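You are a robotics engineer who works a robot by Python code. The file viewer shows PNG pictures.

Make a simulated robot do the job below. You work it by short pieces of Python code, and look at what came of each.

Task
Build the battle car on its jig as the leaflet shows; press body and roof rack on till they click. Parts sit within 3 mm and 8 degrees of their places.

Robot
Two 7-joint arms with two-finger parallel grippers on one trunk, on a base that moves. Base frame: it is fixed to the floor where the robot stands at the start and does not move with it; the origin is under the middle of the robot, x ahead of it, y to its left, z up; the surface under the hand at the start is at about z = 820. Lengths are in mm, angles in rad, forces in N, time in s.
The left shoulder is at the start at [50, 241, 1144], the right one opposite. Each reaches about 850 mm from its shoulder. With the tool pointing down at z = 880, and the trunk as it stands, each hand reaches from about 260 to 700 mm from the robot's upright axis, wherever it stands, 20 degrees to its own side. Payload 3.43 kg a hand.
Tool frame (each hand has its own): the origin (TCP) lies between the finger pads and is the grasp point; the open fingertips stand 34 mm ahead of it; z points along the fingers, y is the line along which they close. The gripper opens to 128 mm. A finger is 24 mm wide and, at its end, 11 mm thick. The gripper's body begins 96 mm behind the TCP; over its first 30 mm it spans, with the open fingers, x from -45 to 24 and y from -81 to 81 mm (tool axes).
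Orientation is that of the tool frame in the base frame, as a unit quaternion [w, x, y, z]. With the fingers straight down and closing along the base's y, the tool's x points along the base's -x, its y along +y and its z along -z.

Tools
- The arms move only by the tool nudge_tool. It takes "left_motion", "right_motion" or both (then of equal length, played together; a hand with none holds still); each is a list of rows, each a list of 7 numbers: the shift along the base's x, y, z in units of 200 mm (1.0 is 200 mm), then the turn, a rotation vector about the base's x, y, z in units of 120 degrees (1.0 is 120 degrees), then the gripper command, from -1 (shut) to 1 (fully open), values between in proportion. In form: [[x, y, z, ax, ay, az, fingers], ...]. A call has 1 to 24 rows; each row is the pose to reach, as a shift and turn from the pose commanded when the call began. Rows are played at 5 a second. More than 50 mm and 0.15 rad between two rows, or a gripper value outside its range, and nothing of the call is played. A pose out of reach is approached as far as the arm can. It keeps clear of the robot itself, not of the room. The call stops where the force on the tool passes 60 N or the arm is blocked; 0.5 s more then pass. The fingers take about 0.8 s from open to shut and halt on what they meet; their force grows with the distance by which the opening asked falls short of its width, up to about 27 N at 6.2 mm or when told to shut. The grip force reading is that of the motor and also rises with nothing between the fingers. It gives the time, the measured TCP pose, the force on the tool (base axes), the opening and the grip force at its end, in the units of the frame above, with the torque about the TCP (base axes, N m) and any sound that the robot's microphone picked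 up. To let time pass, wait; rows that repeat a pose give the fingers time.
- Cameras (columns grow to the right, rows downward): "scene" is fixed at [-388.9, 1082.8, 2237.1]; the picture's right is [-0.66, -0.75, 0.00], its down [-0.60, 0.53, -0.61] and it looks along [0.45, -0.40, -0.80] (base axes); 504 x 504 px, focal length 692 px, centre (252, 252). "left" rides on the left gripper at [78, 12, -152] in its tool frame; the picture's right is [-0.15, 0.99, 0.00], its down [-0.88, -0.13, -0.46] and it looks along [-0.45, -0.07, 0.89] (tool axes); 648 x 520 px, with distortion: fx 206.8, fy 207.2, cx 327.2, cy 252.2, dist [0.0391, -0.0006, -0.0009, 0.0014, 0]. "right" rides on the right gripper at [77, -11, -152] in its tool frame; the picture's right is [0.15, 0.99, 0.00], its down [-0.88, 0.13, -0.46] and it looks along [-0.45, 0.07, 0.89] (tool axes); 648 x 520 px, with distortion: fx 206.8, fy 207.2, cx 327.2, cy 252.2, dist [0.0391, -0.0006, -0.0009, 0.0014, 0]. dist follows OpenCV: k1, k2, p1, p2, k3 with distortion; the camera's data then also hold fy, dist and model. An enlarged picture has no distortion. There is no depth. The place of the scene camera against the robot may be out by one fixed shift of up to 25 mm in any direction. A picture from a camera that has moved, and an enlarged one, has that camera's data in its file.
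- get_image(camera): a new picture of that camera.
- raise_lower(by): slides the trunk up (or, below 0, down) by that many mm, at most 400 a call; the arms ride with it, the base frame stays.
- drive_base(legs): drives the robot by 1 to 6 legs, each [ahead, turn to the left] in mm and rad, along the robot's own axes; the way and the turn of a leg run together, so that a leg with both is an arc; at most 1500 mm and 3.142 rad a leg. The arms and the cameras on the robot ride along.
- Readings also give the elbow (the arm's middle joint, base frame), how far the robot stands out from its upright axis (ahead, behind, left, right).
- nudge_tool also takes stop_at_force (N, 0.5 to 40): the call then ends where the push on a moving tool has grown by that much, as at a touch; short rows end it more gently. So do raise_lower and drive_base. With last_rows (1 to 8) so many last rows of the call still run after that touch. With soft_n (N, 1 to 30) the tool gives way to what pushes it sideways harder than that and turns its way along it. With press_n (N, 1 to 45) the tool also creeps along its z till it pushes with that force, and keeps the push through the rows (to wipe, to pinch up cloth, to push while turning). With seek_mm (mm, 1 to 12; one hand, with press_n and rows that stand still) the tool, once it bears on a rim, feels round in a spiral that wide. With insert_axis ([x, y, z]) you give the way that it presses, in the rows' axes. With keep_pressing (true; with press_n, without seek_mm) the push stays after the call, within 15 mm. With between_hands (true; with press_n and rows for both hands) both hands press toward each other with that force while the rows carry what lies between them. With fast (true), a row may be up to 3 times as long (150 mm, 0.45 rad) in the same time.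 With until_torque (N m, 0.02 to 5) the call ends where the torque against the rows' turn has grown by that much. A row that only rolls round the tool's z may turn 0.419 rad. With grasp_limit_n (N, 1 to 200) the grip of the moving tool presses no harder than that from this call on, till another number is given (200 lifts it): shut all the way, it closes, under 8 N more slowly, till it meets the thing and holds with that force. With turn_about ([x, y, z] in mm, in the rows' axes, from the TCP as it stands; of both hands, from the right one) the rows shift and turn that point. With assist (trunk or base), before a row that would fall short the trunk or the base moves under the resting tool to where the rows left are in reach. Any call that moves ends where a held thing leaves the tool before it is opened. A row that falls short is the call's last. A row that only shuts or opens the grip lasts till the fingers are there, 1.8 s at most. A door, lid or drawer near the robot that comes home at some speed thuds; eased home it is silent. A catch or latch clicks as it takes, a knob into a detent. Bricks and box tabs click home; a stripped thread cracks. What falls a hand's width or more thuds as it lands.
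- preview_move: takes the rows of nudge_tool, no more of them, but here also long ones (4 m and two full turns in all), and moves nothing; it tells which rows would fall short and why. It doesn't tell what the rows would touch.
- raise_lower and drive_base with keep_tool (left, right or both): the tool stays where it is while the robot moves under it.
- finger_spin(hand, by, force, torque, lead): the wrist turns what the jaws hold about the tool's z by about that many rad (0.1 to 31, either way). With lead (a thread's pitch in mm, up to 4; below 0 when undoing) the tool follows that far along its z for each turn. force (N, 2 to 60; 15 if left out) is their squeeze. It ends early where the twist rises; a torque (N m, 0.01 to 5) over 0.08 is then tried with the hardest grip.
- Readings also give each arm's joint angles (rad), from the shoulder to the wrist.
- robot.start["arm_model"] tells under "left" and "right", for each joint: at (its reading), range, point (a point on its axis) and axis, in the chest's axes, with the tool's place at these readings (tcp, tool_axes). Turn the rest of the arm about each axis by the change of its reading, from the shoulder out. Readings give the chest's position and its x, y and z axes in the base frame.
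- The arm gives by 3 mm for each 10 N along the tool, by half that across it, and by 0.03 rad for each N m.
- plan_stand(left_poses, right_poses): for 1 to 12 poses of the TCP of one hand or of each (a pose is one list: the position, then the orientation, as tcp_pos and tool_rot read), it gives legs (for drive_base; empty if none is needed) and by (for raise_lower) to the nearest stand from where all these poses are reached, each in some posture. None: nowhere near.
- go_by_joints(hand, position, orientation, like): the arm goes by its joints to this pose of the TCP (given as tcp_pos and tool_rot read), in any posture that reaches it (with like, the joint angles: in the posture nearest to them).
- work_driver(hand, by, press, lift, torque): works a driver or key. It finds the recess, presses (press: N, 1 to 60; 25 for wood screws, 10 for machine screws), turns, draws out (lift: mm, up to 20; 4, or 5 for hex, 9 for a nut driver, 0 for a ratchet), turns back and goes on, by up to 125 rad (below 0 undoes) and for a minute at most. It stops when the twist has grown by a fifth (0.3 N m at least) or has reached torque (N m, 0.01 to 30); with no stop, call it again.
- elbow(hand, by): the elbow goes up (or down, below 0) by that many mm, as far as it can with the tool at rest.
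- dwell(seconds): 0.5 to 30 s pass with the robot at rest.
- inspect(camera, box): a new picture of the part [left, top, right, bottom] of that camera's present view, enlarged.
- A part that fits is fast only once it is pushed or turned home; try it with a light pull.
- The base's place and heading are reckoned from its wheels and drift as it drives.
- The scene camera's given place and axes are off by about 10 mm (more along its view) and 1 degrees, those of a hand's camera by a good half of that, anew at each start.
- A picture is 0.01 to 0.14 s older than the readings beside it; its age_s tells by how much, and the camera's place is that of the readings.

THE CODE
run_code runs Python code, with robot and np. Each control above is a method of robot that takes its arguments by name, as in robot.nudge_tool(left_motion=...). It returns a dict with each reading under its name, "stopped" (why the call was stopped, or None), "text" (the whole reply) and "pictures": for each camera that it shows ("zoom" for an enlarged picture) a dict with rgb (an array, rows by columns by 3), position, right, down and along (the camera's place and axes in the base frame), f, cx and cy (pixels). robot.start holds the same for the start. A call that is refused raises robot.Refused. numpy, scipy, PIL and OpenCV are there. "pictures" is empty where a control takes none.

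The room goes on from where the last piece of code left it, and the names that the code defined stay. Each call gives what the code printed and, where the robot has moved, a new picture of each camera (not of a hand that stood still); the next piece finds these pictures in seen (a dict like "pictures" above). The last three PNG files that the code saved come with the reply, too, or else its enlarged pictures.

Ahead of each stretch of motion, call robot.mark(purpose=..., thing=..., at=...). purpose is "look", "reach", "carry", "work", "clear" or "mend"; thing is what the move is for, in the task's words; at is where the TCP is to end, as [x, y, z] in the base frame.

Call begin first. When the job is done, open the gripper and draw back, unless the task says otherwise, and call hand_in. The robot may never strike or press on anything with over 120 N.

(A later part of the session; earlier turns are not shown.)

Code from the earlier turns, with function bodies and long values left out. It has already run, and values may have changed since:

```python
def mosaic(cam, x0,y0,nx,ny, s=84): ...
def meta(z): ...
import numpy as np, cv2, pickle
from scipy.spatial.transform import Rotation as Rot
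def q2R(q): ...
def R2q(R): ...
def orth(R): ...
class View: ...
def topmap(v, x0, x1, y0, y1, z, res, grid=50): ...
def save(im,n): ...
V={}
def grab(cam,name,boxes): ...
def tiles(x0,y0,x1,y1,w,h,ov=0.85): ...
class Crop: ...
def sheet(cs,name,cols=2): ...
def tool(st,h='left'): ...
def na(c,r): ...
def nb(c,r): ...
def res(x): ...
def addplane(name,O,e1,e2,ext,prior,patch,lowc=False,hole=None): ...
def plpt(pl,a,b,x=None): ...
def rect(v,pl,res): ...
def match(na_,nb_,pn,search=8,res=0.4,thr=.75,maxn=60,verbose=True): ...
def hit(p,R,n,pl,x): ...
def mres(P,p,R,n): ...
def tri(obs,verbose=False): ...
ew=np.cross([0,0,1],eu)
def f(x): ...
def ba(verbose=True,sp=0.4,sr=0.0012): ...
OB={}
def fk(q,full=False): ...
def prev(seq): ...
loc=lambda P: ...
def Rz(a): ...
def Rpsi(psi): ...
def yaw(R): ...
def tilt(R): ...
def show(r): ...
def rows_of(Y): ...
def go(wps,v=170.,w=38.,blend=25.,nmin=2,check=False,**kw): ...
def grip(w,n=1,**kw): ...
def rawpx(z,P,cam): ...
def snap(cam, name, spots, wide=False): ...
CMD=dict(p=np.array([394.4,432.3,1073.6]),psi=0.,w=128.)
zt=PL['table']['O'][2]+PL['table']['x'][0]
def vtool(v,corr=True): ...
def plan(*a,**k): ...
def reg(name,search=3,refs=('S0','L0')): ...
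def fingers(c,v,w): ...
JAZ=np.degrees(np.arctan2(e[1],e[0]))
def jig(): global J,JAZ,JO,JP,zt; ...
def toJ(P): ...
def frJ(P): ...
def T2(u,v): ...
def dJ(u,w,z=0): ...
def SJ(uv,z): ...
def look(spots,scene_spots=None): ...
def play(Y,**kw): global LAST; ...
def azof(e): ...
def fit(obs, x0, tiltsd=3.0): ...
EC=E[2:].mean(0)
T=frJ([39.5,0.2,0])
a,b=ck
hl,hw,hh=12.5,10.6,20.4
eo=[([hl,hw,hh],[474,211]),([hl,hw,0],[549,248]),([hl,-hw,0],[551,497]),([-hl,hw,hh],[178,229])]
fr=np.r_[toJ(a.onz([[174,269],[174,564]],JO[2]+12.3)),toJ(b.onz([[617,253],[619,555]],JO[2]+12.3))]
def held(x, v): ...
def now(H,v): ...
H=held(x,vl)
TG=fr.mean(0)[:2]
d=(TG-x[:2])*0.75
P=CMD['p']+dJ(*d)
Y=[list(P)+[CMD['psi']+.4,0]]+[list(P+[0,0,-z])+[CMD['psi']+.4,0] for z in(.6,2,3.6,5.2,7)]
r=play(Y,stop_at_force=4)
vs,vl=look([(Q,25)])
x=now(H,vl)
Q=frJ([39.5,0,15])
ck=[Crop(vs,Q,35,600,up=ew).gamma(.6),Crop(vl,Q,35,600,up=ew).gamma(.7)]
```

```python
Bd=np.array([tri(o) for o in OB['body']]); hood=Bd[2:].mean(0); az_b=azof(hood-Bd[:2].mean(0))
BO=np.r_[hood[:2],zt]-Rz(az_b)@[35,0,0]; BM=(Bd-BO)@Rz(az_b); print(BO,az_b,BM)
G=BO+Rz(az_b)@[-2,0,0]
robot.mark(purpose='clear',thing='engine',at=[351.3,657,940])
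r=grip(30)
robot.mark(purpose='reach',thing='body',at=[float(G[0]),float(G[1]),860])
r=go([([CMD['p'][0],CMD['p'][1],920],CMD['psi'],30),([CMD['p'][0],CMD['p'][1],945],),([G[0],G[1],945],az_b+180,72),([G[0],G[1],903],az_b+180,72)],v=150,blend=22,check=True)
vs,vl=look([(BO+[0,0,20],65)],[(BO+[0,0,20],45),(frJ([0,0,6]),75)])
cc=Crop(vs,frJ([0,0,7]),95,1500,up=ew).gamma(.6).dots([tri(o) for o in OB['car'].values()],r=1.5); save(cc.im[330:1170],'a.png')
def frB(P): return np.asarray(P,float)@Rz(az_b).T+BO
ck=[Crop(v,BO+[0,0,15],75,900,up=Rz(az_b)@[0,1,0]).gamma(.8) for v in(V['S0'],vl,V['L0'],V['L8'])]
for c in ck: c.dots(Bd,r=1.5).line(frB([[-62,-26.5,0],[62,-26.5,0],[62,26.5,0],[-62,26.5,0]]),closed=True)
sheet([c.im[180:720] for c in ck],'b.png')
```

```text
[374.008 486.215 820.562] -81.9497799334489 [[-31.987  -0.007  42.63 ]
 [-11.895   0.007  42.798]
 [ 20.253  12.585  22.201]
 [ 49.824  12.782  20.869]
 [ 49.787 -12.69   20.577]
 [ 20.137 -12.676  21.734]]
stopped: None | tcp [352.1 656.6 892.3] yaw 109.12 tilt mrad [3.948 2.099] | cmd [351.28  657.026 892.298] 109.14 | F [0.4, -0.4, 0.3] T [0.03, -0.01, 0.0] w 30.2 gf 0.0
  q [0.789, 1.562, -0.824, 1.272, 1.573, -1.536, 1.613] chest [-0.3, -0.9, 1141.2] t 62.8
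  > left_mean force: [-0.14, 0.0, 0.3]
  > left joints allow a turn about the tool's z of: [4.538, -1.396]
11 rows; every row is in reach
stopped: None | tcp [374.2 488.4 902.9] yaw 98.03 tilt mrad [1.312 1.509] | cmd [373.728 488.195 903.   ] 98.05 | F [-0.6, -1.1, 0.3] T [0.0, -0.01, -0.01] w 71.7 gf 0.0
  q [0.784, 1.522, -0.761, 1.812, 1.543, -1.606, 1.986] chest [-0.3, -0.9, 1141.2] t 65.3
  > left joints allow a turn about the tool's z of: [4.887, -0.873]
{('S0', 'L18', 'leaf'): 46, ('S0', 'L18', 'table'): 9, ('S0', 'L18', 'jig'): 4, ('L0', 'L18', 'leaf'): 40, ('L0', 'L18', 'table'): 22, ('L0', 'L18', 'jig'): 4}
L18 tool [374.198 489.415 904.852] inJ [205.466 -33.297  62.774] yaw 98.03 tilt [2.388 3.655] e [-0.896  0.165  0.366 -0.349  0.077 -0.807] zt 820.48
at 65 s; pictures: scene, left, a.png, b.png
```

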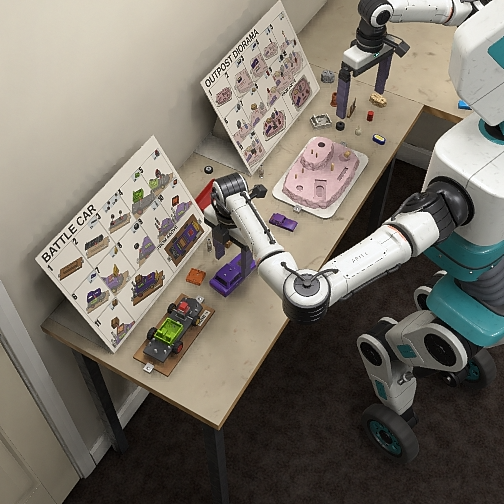

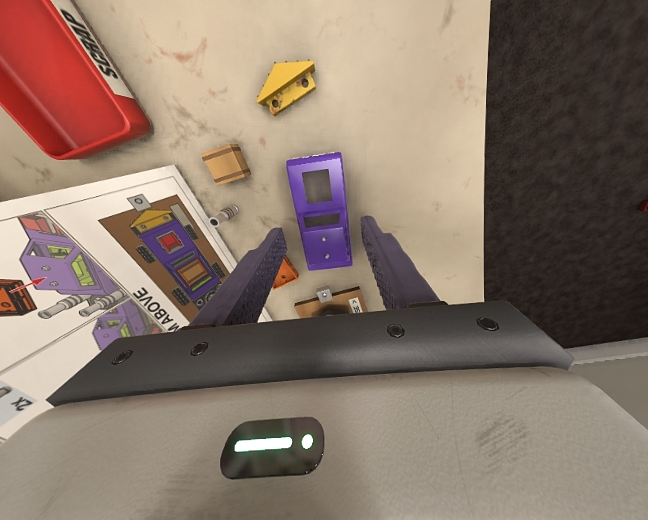

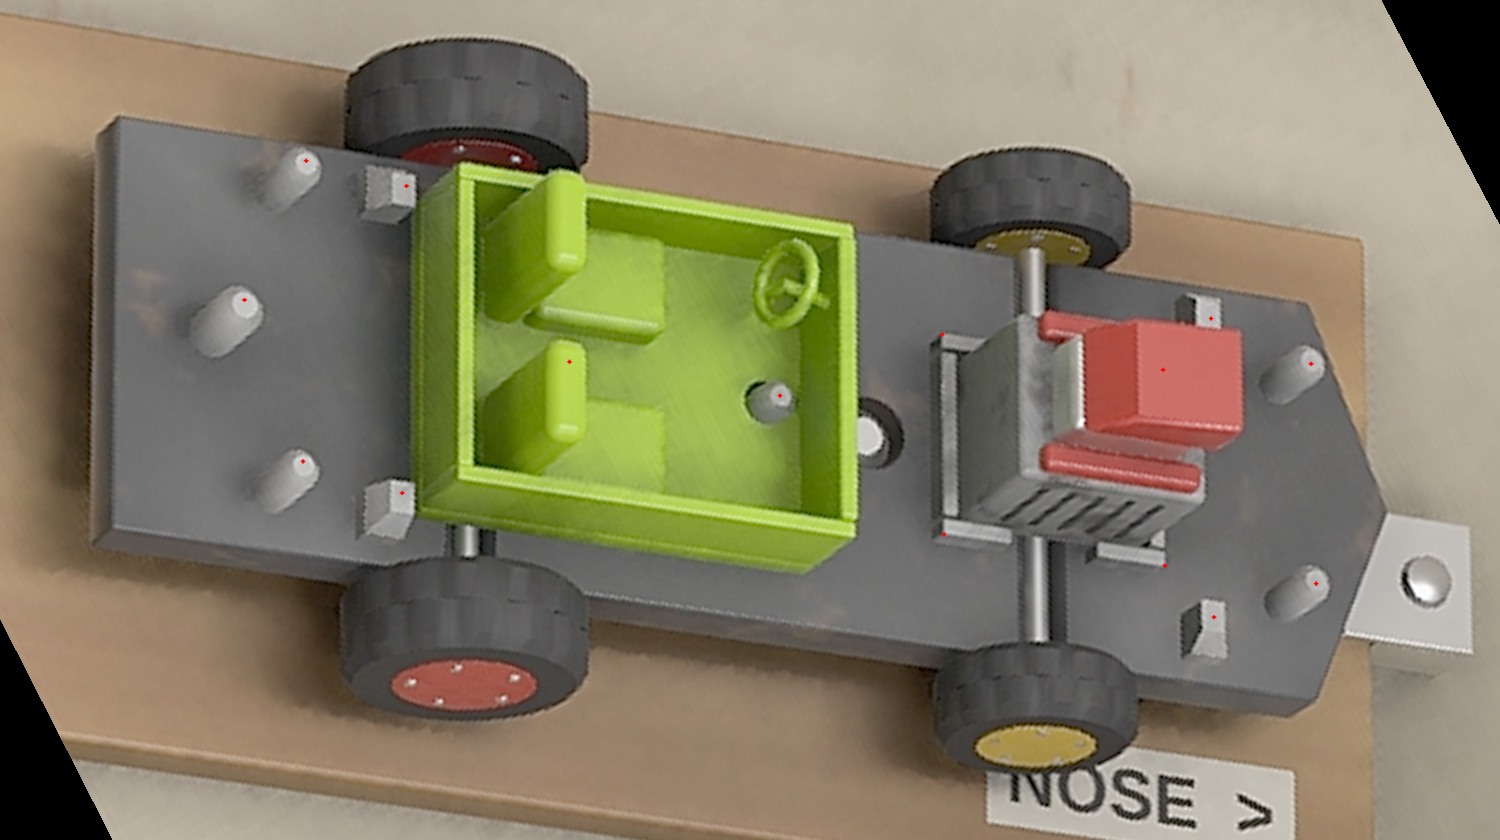

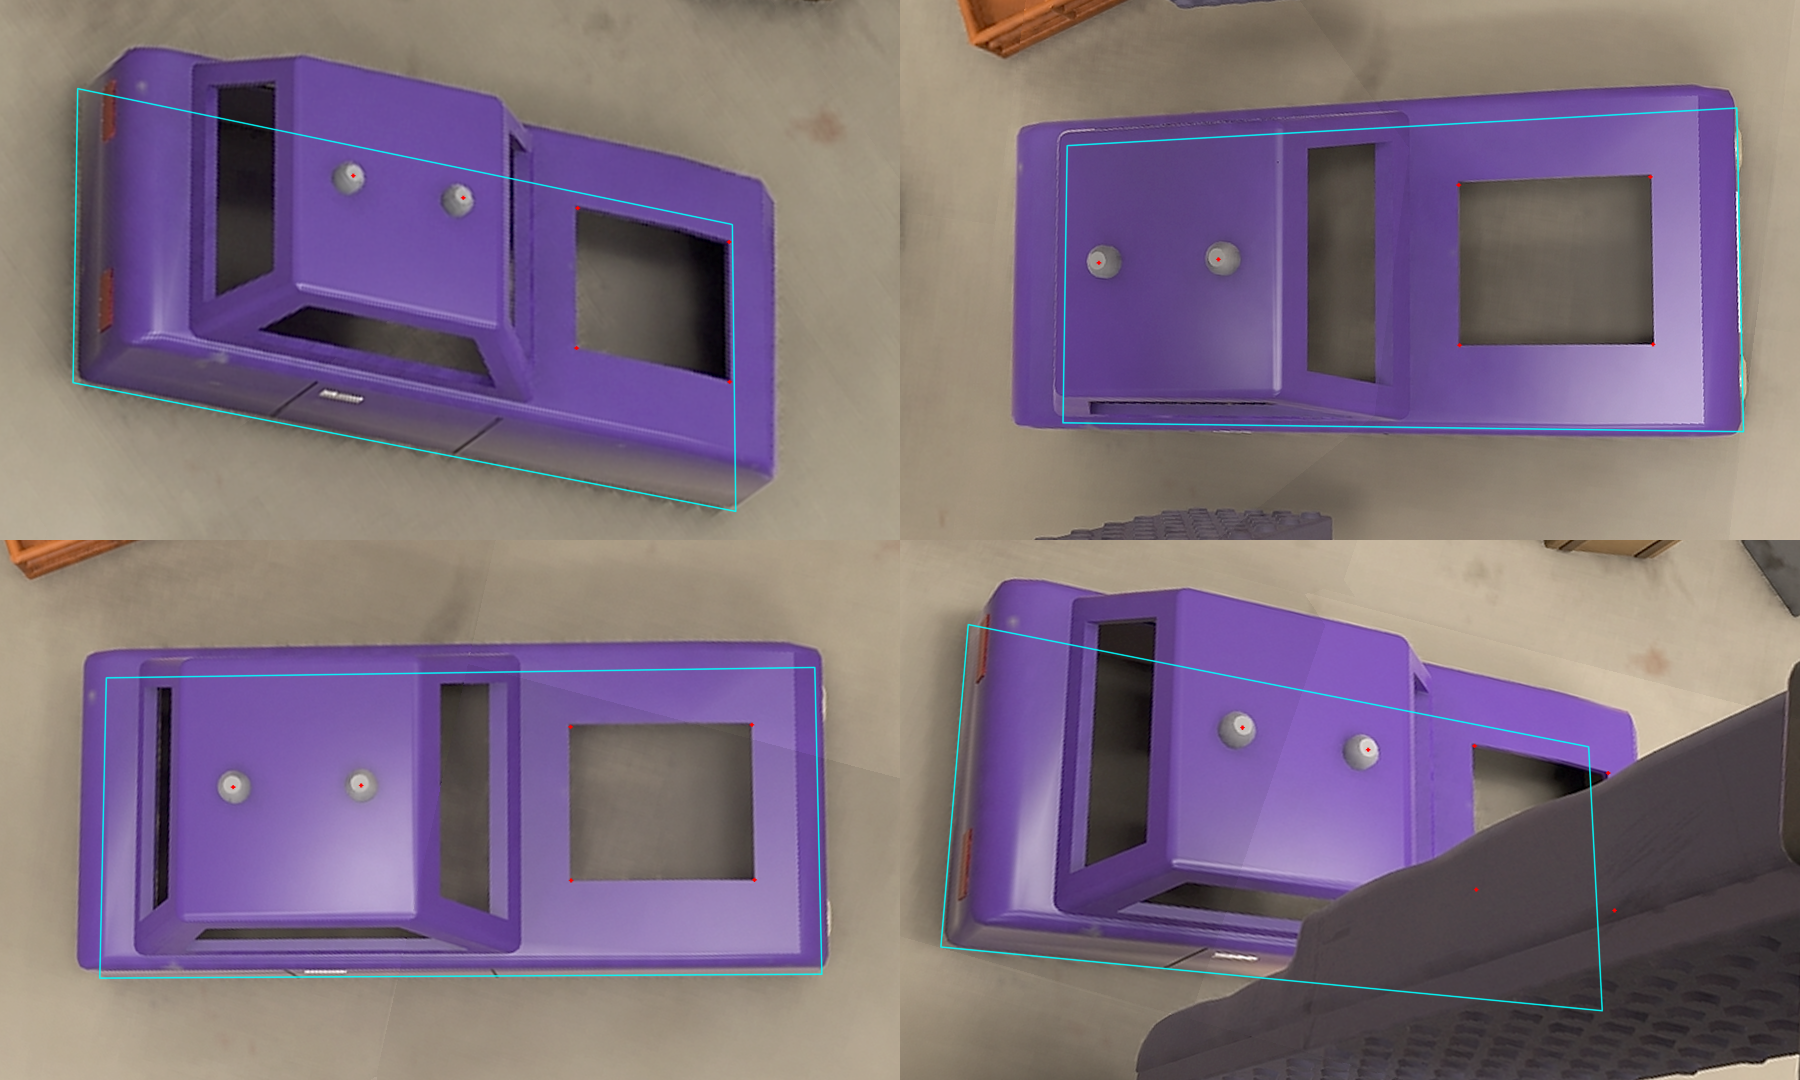

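```python
def go(wps,v=170.,w=38.,blend=25.,nmin=2,check=False,ease=False,**kw):
    if ease:   # the last 9 mm are eased down slowly
        last=wps[-1]; wps=list(wps[:-1])+[(np.array(last[0],float)+[0,0,9],)+tuple(last[1:])]
    Y=plan(wps,v,w,blend,nmin)
    if ease: Y=np.vstack([Y]+[Y[-1]-[0,0,z,0,0] for z in(4.5,7.5,9)])
    if check:
        t=robot.preview_move(left_motion=rows_of(Y[np.unique(np.linspace(0,len(Y)-1,24).round().astype(int))]))['text']
        print(len(Y),'rows;',t)
        if 'every row' not in t: raise RuntimeError('not in reach')
    return play(Y,**kw)
r=go([([G[0]-.5,G[1],861],)],v=80)
r=grip(0); assert 49<r['left_gripper_width']<56
T=frJ([5.05-2,0.3,0])-[.6,.5,0]
robot.mark(purpose='carry',thing='body',at=[float(T[0]),float(T[1]),890])
r=go([([CMD['p'][0],CMD['p'][1],890],CMD['psi']),([CMD['p'][0],CMD['p'][1],955],),([T[0],T[1],955],JAZ+180),([T[0],T[1],916],JAZ+180)],v=130,blend=18,check=True,ease=True)
Q=frJ([5,0,50])
vs,vl=look([(Q,65)])
ck=[Crop(v,Q,75,900,up=ew).gamma(.7) for v in(vs,vl)]
sheet([c.im[150:750] for c in ck],'b.png')
```

```text
stopped: None | tcp [375.1 489.2 860.3] yaw 98.19 tilt mrad [-0.202  2.82 ] | cmd [373.228 488.195 861.   ] 98.05 | F [0.2, -0.5, 0.3] T [-0.03, 0.01, -0.04] w 71.7 gf 0.1
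  q [0.71, 1.506, -0.813, 1.796, 1.501, -1.485, 1.984] chest [-0.2, -0.9, 1141.2] t 66.5
  > left joints allow a turn about the tool's z of: [4.887, -0.873]
stopped: None | tcp [375.  489.1 860.4] yaw 98.03 tilt mrad [0. 0.] | cmd [373.228 488.195 861.   ] 98.05 | F [0.1, -0.7, 0.0] T [0.0, 0.01, -0.01] w 53.1 gf 26.9
  q [0.71, 1.506, -0.813, 1.796, 1.501, -1.484, 1.984] chest [-0.3, -0.9, 1141.2] t 67.8
  > left_mean force: [0.01, -0.16, 0.26]
  > left joints allow a turn about the tool's z of: [4.887, -0.873]
18 rows; every row is in reach
stopped: None | tcp [341.2 691.  917.1] yaw 108.96 tilt mrad [-1.162 -1.628] | cmd [340.39  691.396 916.   ] 108.74 | F [0.1, 0.4, -1.9] T [-0.02, 0.01, -0.01] w 53.1 gf 26.5
  q [0.761, 1.541, -0.688, 1.131, 1.522, -1.628, 1.48] chest [-0.3, -0.8, 1141.2] t 71.7
  > left joints allow a turn about the tool's z of: [4.363, -1.396]
{('S0', 'L19', 'leaf'): 59, ('S0', 'L19', 'table'): 6, ('S0', 'L19', 'jig'): 5, ('L0', 'L19', 'leaf'): 60, ('L0', 'L19', 'table'): 10, ('L0', 'L19', 'jig'): 4}
L19 tool [341.619 692.169 917.221] inJ [ 2.956  0.985 75.173] yaw 108.93 tilt [-1.864  0.927] e [-0.121  0.222  0.152  1.537 -0.583 -0.092] zt 820.46
at 72 s; pictures: scene, left, b.png
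```

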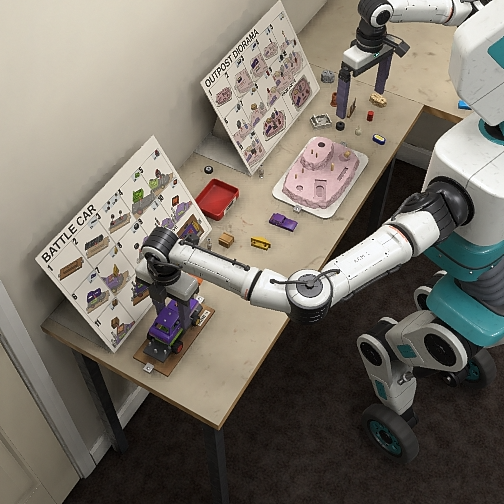

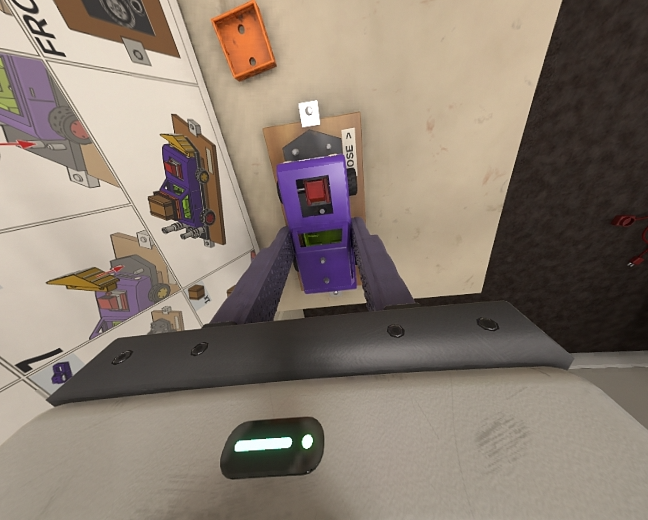

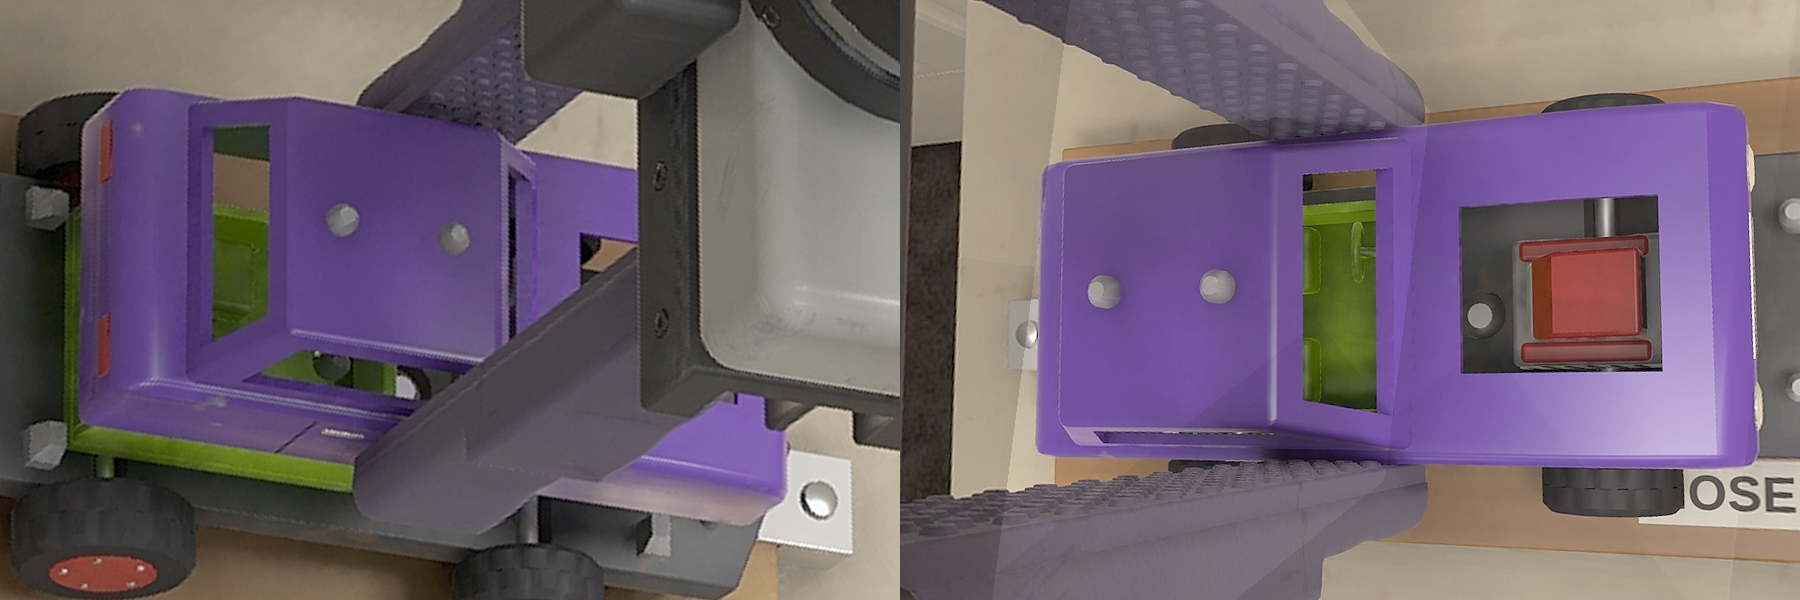

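```python
a,b=ck; o=np.array([0,150])
x=fit([(BM[0],a,o+[347,217]),(BM[1],a,o+[459,236]),(BM[2],a,o+[580,233]),(BM[0],b,o+[196.5,291]),(BM[1],b,o+[312,286]),(BM[2],b,o+[559.5,207]),(BM[3],b,o+[758.5,195]),(BM[4],b,o+[763,372]),(BM[5],b,o+[561,374])],[5,0,35,0,0,0])
H=held(x,vl); TG=np.array([5.05,0.3]); d=TG-x[:2]; assert np.abs(d).max()<3 and abs(x[5])<2
P=CMD['p']+dJ(*(d*.85))
r=go([(P+[0,0,-5],CMD['psi']-x[5]),(P+[0,0,-(x[2]-8.3+1.5)],)],v=22,blend=2,stop_at_force=5)
Q=frJ([5,0,25])
vs,vl=look([(Q,65)]); x=now(H,vl); print(x)
ck=[Crop(v,Q,80,900,up=ew).gamma(.7).dots(frJ(BM+[5.05,.3,8.3]),r=1.5) for v in(vs,vl)]
sheet([c.im[150:750] for c in ck],'b.png')
```

```text
pose [ 5.801  0.61  34.488  0.629  0.014  0.024] rms 0.17 max 0.30
stopped: stopped in row 9 (left hand): the force on the tool changed by as much as was asked; the commanded pose now lies on the row's line, as far along as the tool got | tcp [341.5 692.9 889.4] yaw 108.80 tilt mrad [-3.715  5.12 ] | cmd [339.935 691.915 889.398] 108.71 | F [-1.4, -2.2, -0.1] T [0.03, 0.08, -0.02] w 53.1 gf 26.8
  q [0.714, 1.531, -0.719, 1.115, 1.546, -1.559, 1.471] chest [-0.5, -1.1, 1141.2] t 74.2
  > left joints allow a turn about the tool's z of: [4.363, -1.396]
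  > heard: snap
  > stopped in row 9 (left hand): the force on the tool changed by as much as was asked; the commanded pose now lies on the row's line, as far along as the tool got
{('S0', 'L20', 'leaf'): 57, ('S0', 'L20', 'table'): 7, ('S0', 'L20', 'jig'): 5, ('L0', 'L20', 'leaf'): 54, ('L0', 'L20', 'table'): 11, ('L0', 'L20', 'jig'): 4}
L20 tool [341.456 693.589 891.347] inJ [ 1.515  1.287 49.298] yaw 108.88 tilt [-1.553  5.204] e [-0.109  0.381 -0.108 -0.327  0.315 -0.566] zt 820.46
[ 4.251  0.752  8.585  0.401  0.109 -0.035]
at 74 s; pictures: scene, left, b.png
```

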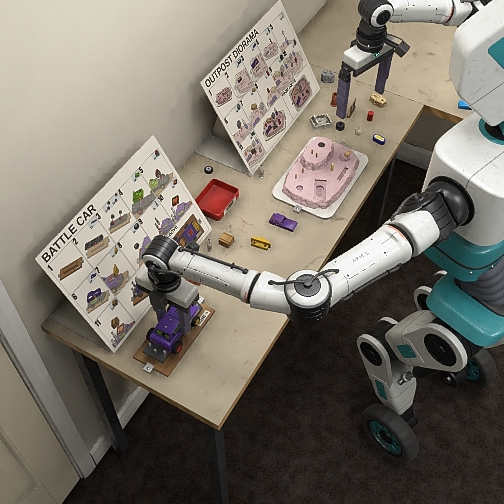

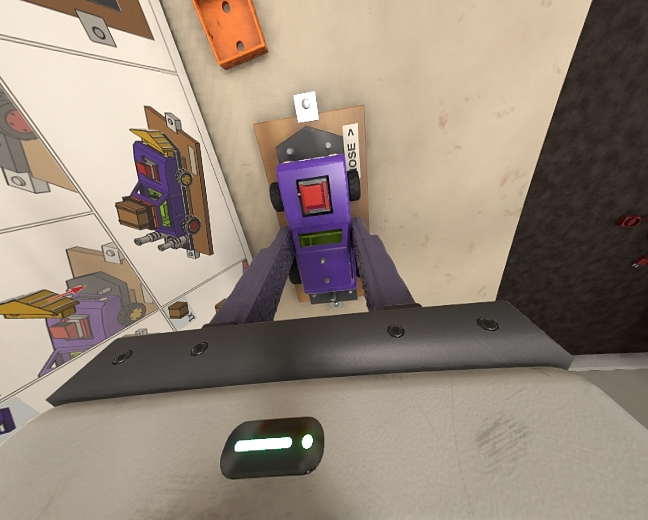

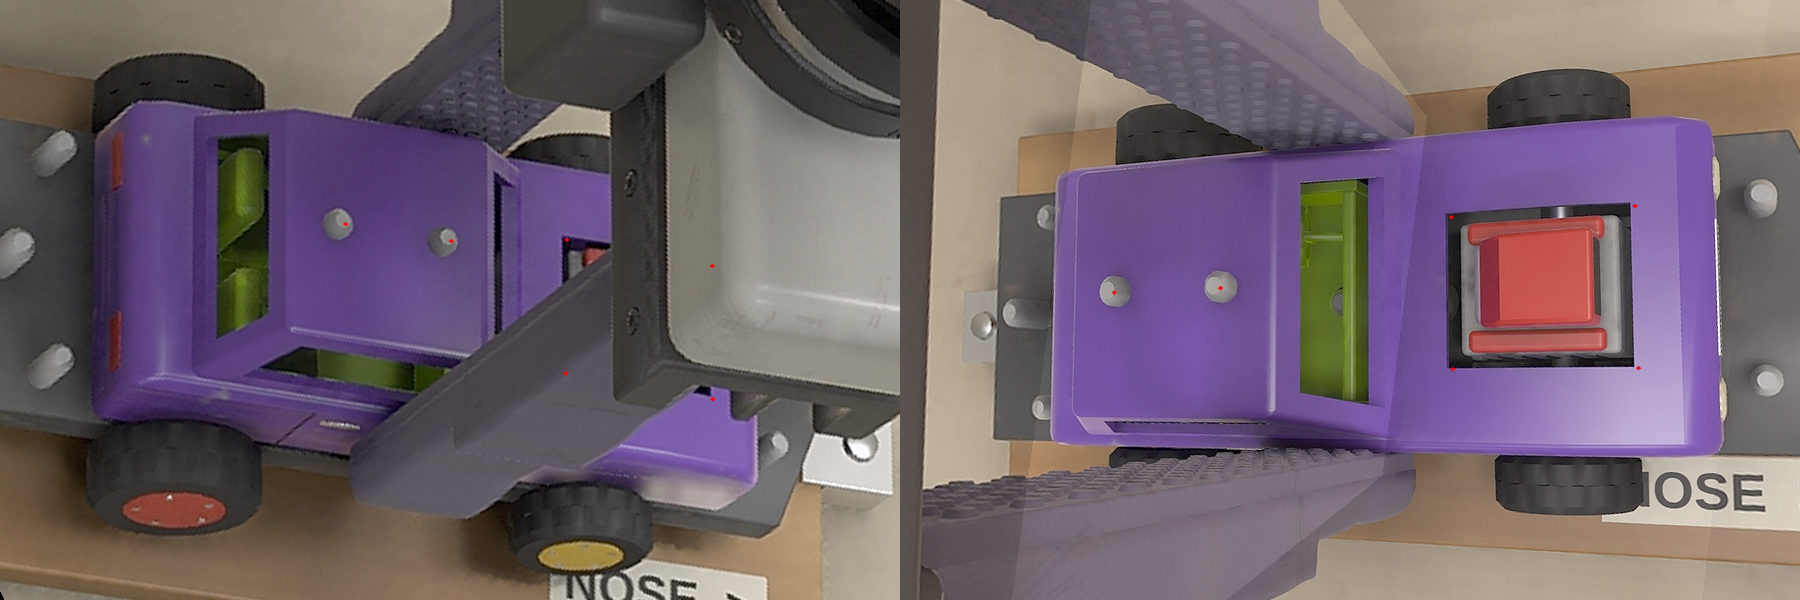

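```python
P=CMD['p'].copy()
robot.mark(purpose='work',thing='body',at=[float(P[0]),float(P[1]),float(P[2])])
r=play([list(P-[0,0,z])+[CMD['psi'],0] for z in(2,3.7,5)])
r=play([list(P+[0,0,z])+[CMD['psi'],0] for z in(-2,0.5,2)])
v0=vs
vs,vl=look([(Q,65)],[(frJ([0,0,8]),70)]); x=now(H,vl); print(x)
ck=[Crop(v,frJ([u,-10,8]),35,500,up=ew).gamma(.6).dots([tri(o) for o in OB['car'].values()],r=1.5) for u in(-68,68) for v in(v0,vs)]
sheet(ck,'b.png')
```

```text
stopped: None | tcp [341.3 692.8 889.3] yaw 108.80 tilt mrad [0. 0.] | cmd [339.935 691.915 884.398] 108.71 | F [0.3, 1.0, 8.0] T [-0.02, 0.17, -0.07] w 53.1 gf 26.5
  q [0.707, 1.538, -0.723, 1.121, 1.555, -1.548, 1.473] chest [-0.5, -0.3, 1141.6] t 74.8
  > left joints allow a turn about the tool's z of: [4.363, -1.396]
stopped: None | tcp [340.7 690.8 891.5] yaw 108.80 tilt mrad [-3.253  2.329] | cmd [339.935 691.915 891.398] 108.71 | F [-0.8, 0.8, -1.8] T [-0.02, 0.01, 0.0] w 53.1 gf 27.5
  q [0.709, 1.543, -0.721, 1.129, 1.559, -1.552, 1.478] chest [-0.4, -0.3, 1141.1] t 75.8
  > left joints allow a turn about the tool's z of: [4.363, -1.396]
{('S0', 'L21', 'leaf'): 57, ('S0', 'L21', 'table'): 7, ('S0', 'L21', 'jig'): 5, ('L0', 'L21', 'leaf'): 54, ('L0', 'L21', 'table'): 10, ('L0', 'L21', 'jig'): 4}
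L21 tool [340.793 692.762 892.532] inJ [ 2.141  0.435 50.466] yaw 108.91 tilt [-1.54  0.96] e [ 0.628 -0.439 -0.563 -0.857 -0.652  1.273] zt 820.48
[4.975 0.102 9.771 0.632 0.028 0.004]
at 76 s; pictures: scene, b.png
```

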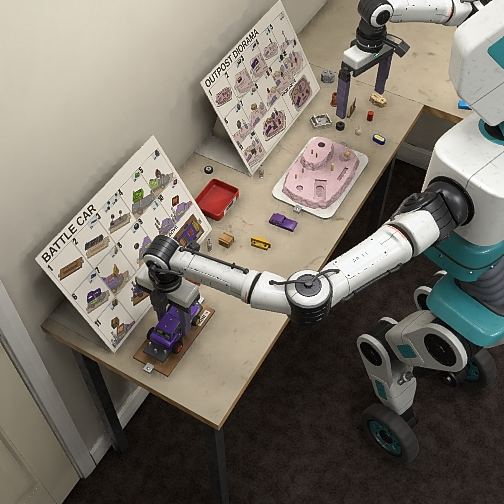

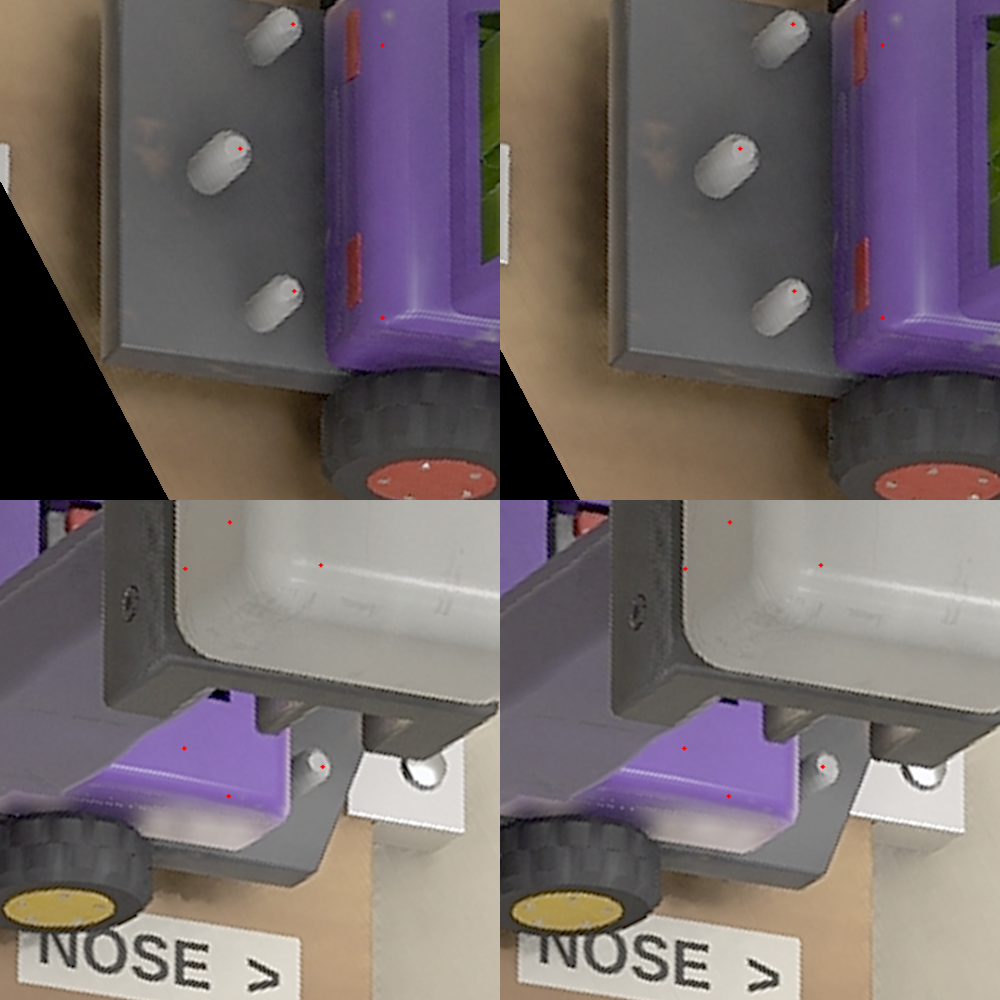

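```python
def camshift(v1,v2,P,hw=8):
    c=Crop(v1,P,hw,160,up=ew); U,W=np.meshgrid(np.arange(160),np.arange(160)); im2=v2.sample(c.n(np.stack([U,W],-1)))
    g1=c.im.astype(np.float32).mean(2); g2=im2.astype(np.float32).mean(2)
    C=cv2.matchTemplate(g2,g1[35:125,35:125],cv2.TM_CCOEFF_NORMED); j,i=np.unravel_index(C.argmax(),C.shape); return np.array([i-35,j-35])*hw/80,round(float(C.max()),2)
for nm,P_ in(('peg',[-74,0,17]),('ram pin',[74,15,16]),('ram pin',[74,-15,16]),('roof pin',[-27,0,50]),('jig clamp',[-107,0,-10])): print(nm,camshift(V['L20'],V['L21'],frJ(P_)))
Rm=np.array([tri(o) for o in OB['ram']]); RO=np.r_[Rm[:2,:2].mean(0),zt]; az_r=azof(Rm[0]+Rm[2]-Rm[1]-Rm[3])-90; RMm=(Rm-RO)@Rz(az_r); print(RO,az_r,RMm)
```

```text
peg (array([0., 0.]), 1.0)
ram pin (array([0., 0.]), 0.99)
ram pin (array([0., 0.]), 1.0)
roof pin (array([0., 0.]), 0.97)
jig clamp (array([ 0.1, -0.6]), 0.96)
[401.491 377.84  820.478] -63.08029948166621 [[  0.012  14.964   9.907]
 [ -0.012 -14.964   9.984]
 [  6.006  26.841  18.249]
 [  6.03  -26.949  18.723]
 [ 18.72   -0.171  18.46 ]]
at 76 s; pictures: none, as the robot has not moved
```

```python
r=play([list(P+[0,0,-.3])+[CMD['psi'],0]])
robot.mark(purpose='clear',thing='body',at=[340,692,945])
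r=grip(70)
G=RO+Rz(az_r)@[9,0,0]
robot.mark(purpose='reach',thing='ram',at=[float(G[0]),float(G[1]),858])
r=go([([CMD['p'][0],CMD['p'][1],925],CMD['psi']),([CMD['p'][0],CMD['p'][1],950],),([G[0]-.6,G[1]-.5,935],az_r+180),([G[0]-.6,G[1]-.5,888],az_r+180)],v=180,blend=22,check=True)
vs,vl=look([(RO+[0,0,10],30)],[(frJ([0,0,16]),75)])
cc=Crop(vs,frJ([0,0,15]),100,1400,up=ew).gamma(.6).dots([tri(OB['car'][k]) for k in('peg','sL','sR','rL','rR')],r=1.5)
c=Crop(vl,RO+[0,0,10],90,1400,up=ew).dots(Rm,r=1.5)
sheet([cc.im[350:1050],c.im[400:1000]],'a.png',1)
```

```text
stopped: None | tcp [341.2 692.1 890.2] yaw 108.96 tilt mrad [-1.628  1.162] | cmd [339.935 691.915 889.098] 108.71 | F [0.7, 0.8, -1.3] T [0.01, -0.02, 0.0] w 53.1 gf 27.0
  q [0.705, 1.541, -0.723, 1.127, 1.559, -1.546, 1.478] chest [-0.4, -0.4, 1141.1] t 76.2
  > left joints allow a turn about the tool's z of: [4.363, -1.396]
stopped: None | tcp [341.2 692.  890.2] yaw 108.80 tilt mrad [-1.626  1.164] | cmd [339.935 691.915 889.098] 108.71 | F [0.0, -0.1, 0.1] T [0.0, -0.01, 0.01] w 70.0 gf 0.1
  q [0.707, 1.541, -0.723, 1.127, 1.557, -1.548, 1.478] chest [-0.5, -0.5, 1141.1] t 77.0
  > left_mean force: [-0.04, 0.04, -0.39]
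  > left joints allow a turn about the tool's z of: [4.363, -1.396]
14 rows; every row is in reach
stopped: None | tcp [407.2 367.8 887.4] yaw 116.81 tilt mrad [ 1.703 -1.047] | cmd [404.965 369.315 888.   ] 116.92 | F [-0.4, -0.1, 0.5] T [0.01, 0.01, -0.02] w 70.0 gf 0.1
  q [0.824, 1.175, -0.724, 1.936, 1.367, -1.792, 2.66] chest [-0.6, -0.5, 1141.4] t 80.2
  > left joints allow a turn about the tool's z of: [5.585, -0.349]
{('S0', 'L22', 'leaf'): 22, ('S0', 'L22', 'table'): 8, ('L0', 'L22', 'leaf'): 20, ('L0', 'L22', 'table'): 18}
L22 tool [406.395 368.521 890.285] inJ [330.259 -41.562  48.225] yaw 116.81 tilt [2.317 0.745] e [ 0.477  0.388 -0.706  0.573  1.552  0.3  ] zt 820.47
at 80 s; pictures: scene, left, a.png
```

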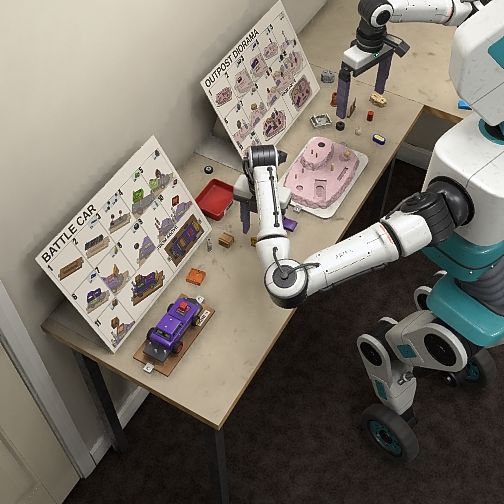

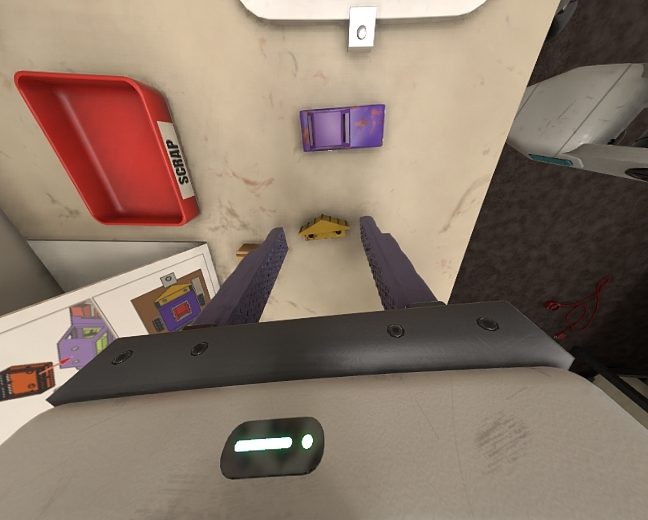

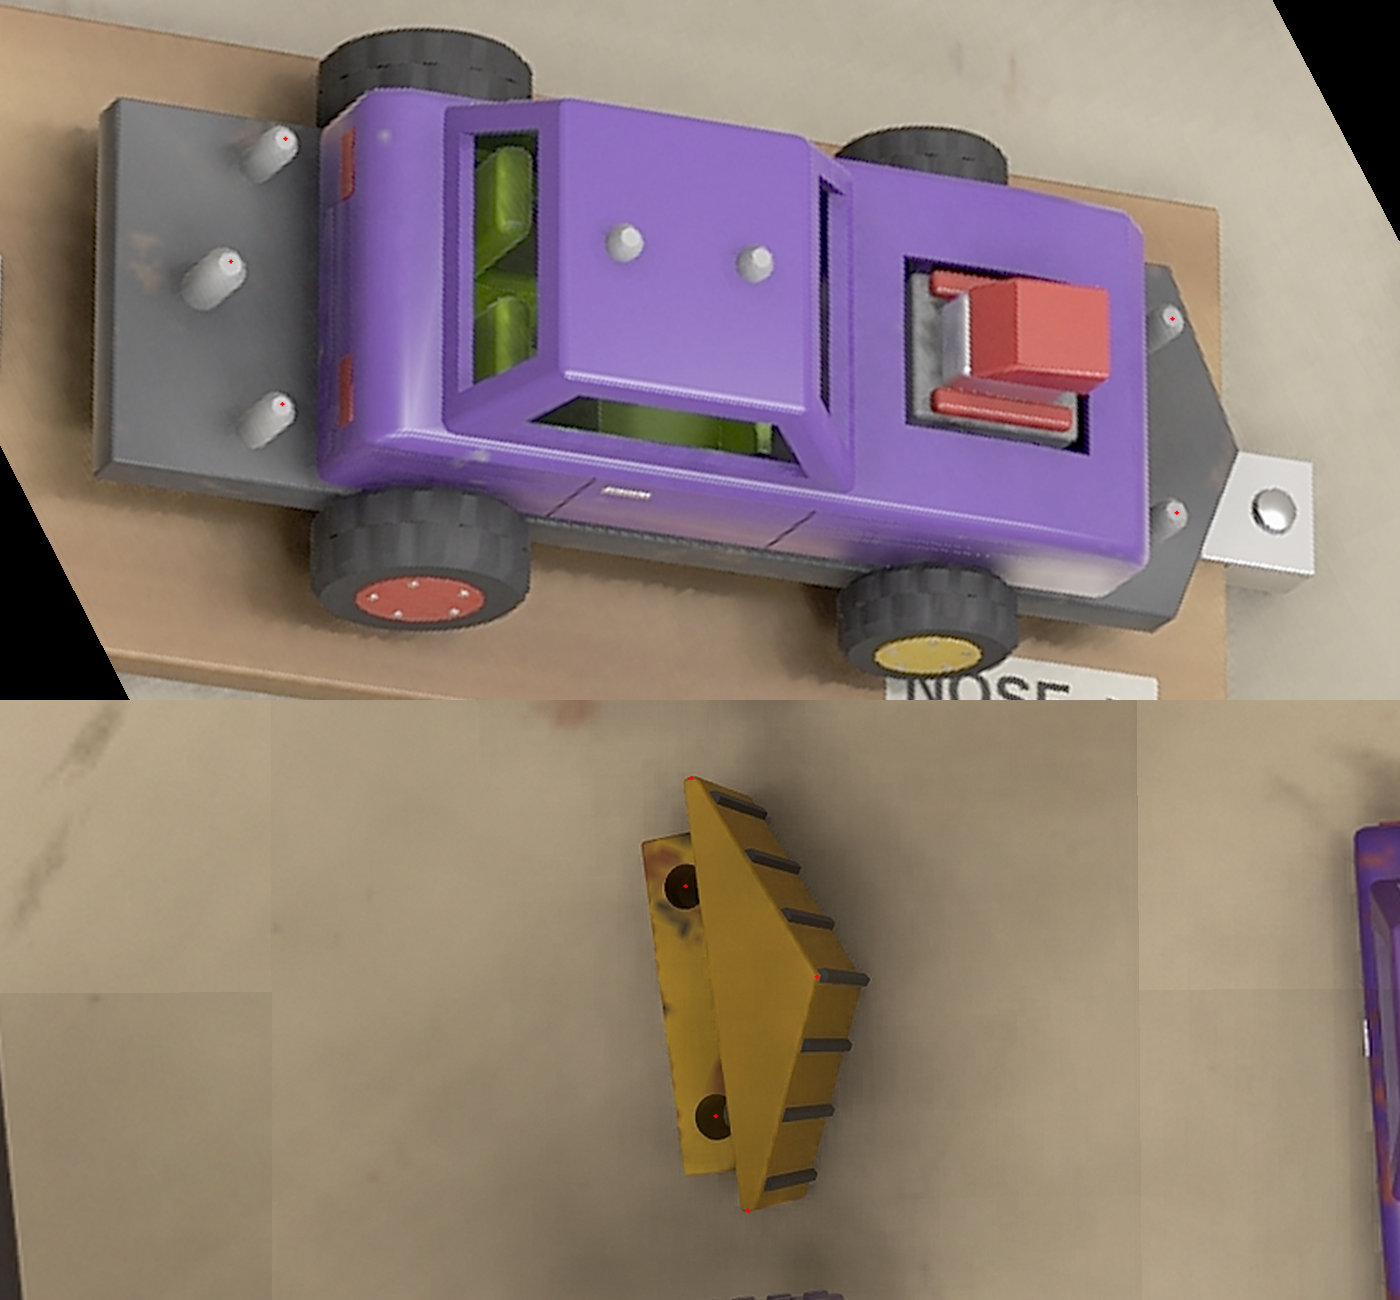

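```python
r=go([([G[0]-1.2,G[1]-.2,858],)],v=70,ease=True)
r=grip(0); assert 50<r['left_gripper_width']<57
T=frJ([74+9+1.5,0.3,0])-[.6,.5,0]
robot.mark(purpose='carry',thing='ram',at=[float(T[0]),float(T[1]),888])
r=go([([CMD['p'][0],CMD['p'][1],885],CMD['psi']),([CMD['p'][0],CMD['p'][1],930],),([T[0],T[1],935],JAZ+180),([T[0],T[1],905],JAZ+180)],v=160,blend=20,check=True,ease=True)
Q=frJ([78,0,30])
vs,vl=look([(Q,35)])
ck=[Crop(v,Q,40,800,up=ew).gamma(.7).dots([tri(OB['car'][k]) for k in('rL','rR')],r=1.5) for v in(vs,vl)]
sheet(ck,'b.png')
```

```text
stopped: None | tcp [405.4 369.8 858.9] yaw 116.82 tilt mrad [ 0.656 -2.751] | cmd [404.365 369.615 858.   ] 116.92 | F [-0.7, 0.4, 0.0] T [-0.01, 0.01, 0.0] w 70.0 gf 0.0
  q [0.754, 1.183, -0.745, 1.93, 1.323, -1.71, 2.648] chest [-0.5, -0.5, 1141.4] t 81.8
  > left joints allow a turn about the tool's z of: [5.585, -0.349]
stopped: None | tcp [405.3 369.7 858.9] yaw 116.82 tilt mrad [ 0.656 -2.751] | cmd [404.365 369.615 858.   ] 116.92 | F [0.4, -0.1, -0.2] T [-0.02, 0.01, -0.02] w 53.0 gf 26.6
  q [0.754, 1.183, -0.745, 1.932, 1.323, -1.71, 2.648] chest [-0.5, -0.5, 1141.4] t 83.0
  > left_mean force: [0.15, -0.18, 0.16]
  > left joints allow a turn about the tool's z of: [5.585, -0.349]
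16 rows; every row is in reach
stopped: None | tcp [367.  615.1 907.4] yaw 108.96 tilt mrad [5.579 0.932] | cmd [366.513 614.205 905.   ] 108.73 | F [-0.1, 0.3, 0.5] T [0.01, -0.02, -0.02] w 53.0 gf 26.9
  q [0.681, 1.55, -0.658, 1.417, 1.545, -1.59, 1.761] chest [-0.5, -0.5, 1141.4] t 86.5
  > left joints allow a turn about the tool's z of: [4.712, -1.222]
{('S0', 'L23', 'leaf'): 60, ('S0', 'L23', 'table'): 6, ('S0', 'L23', 'jig'): 2, ('L0', 'L23', 'leaf'): 44, ('L0', 'L23', 'table'): 10, ('L0', 'L23', 'jig'): 1}
L23 tool [368.146 615.06  908.145] inJ [84.516  1.444 66.084] yaw 108.90 tilt [6.068 0.054] e [ 1.032 -0.098 -0.128  0.694  0.867  0.175] zt 820.47
at 86 s; pictures: scene, left, b.png
```

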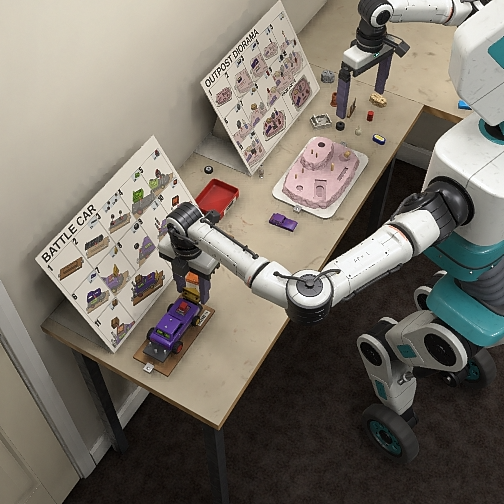

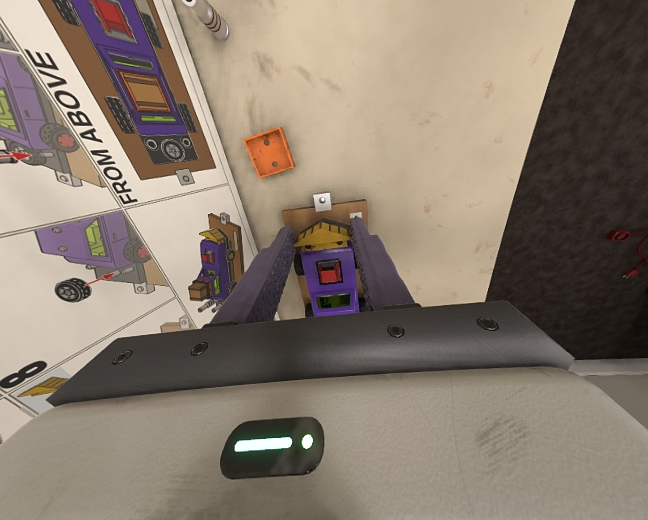

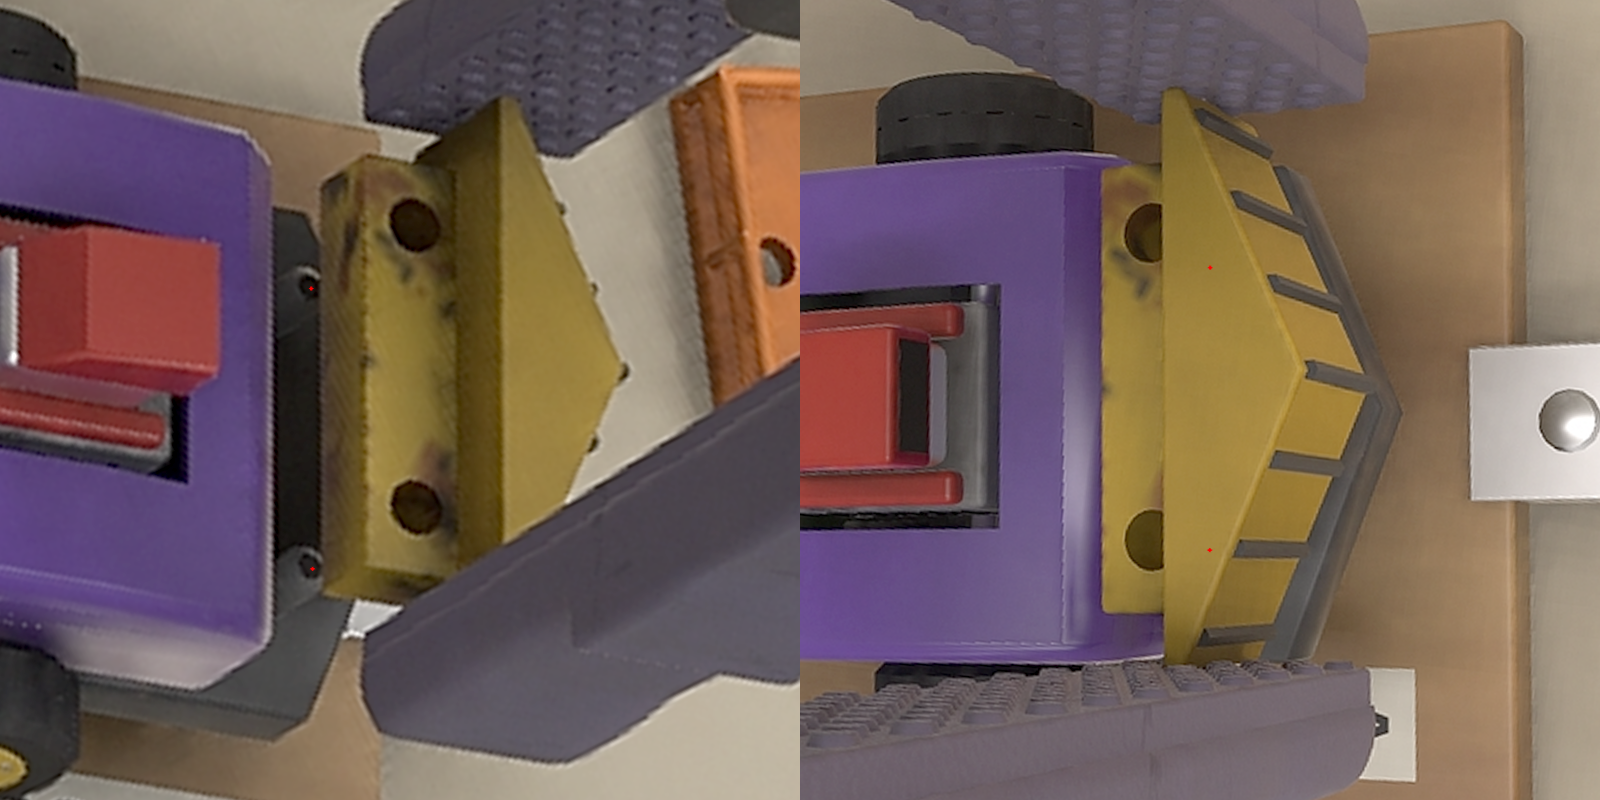

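```python
a,b=ck
x=fit([(RMm[0],a,[414.5,224.5]),(RMm[1],a,[415.5,506.5]),(RMm[2],a,[505,96]),(RMm[4],a,[619,369]),(RMm[0],b,[353,233]),(RMm[1],b,[353.5,540.5]),(RMm[2],b,[374,87]),(RMm[4],b,[502,369])],[75,0,28,0,0,0])
H=held(x,vl); TG=np.array([74.0,0.45]); d=TG-x[:2]; assert np.abs(d).max()<4 and abs(x[5])<2.5
print('hand error now',(vtool(vl)[0]-CMD['p'])@Rz(JAZ),d)
P=CMD['p']+dJ(*(d*.8))
r=go([(P+[0,0,-4],CMD['psi']-x[5]),(P+[0,0,-(x[2]-8.3+1.5)],)],v=20,blend=2,stop_at_force=4)
Q=frJ([78,0,15])
vs,vl=look([(Q,35)]); x=now(H,vl); print(x)
ck=[Crop(v,Q,40,700,up=ew).gamma(.7).dots(frJ(RMm+[73.9,.4,8.3]),r=1.5) for v in(vs,vl)]
sheet(ck,'b.png')
```

```text
pose [76.091  1.11  27.029 -0.093 -0.107  0.304] rms 0.08 max 0.19
hand error now [-0.285  1.821  3.145] [-2.091 -0.66 ]
stopped: None | tcp [365.9 613.7 887.9] yaw 108.39 tilt mrad [ 6.036 -1.888] | cmd [365.476 615.62  884.771] 108.43 | F [-0.2, -0.4, 4.3] T [-0.03, 0.07, 0.0] w 53.0 gf 27.2
  q [0.644, 1.555, -0.686, 1.415, 1.559, -1.525, 1.749] chest [-0.7, -0.8, 1141.4] t 88.2
  > left joints allow a turn about the tool's z of: [4.712, -1.222]
{('S0', 'L24', 'leaf'): 56, ('S0', 'L24', 'table'): 5, ('L0', 'L24', 'leaf'): 37, ('L0', 'L24', 'table'): 9}
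L24 tool [366.589 616.082 889.263] inJ [83.074  0.347 47.226] yaw 108.42 tilt [ 6.218 -1.152] e [ 1.042 -0.114  0.994  0.037  0.13   0.072] zt 820.44
[74.679  0.17   8.205 -0.028 -0.12  -0.177]
at 88 s; pictures: scene, left, b.png
```

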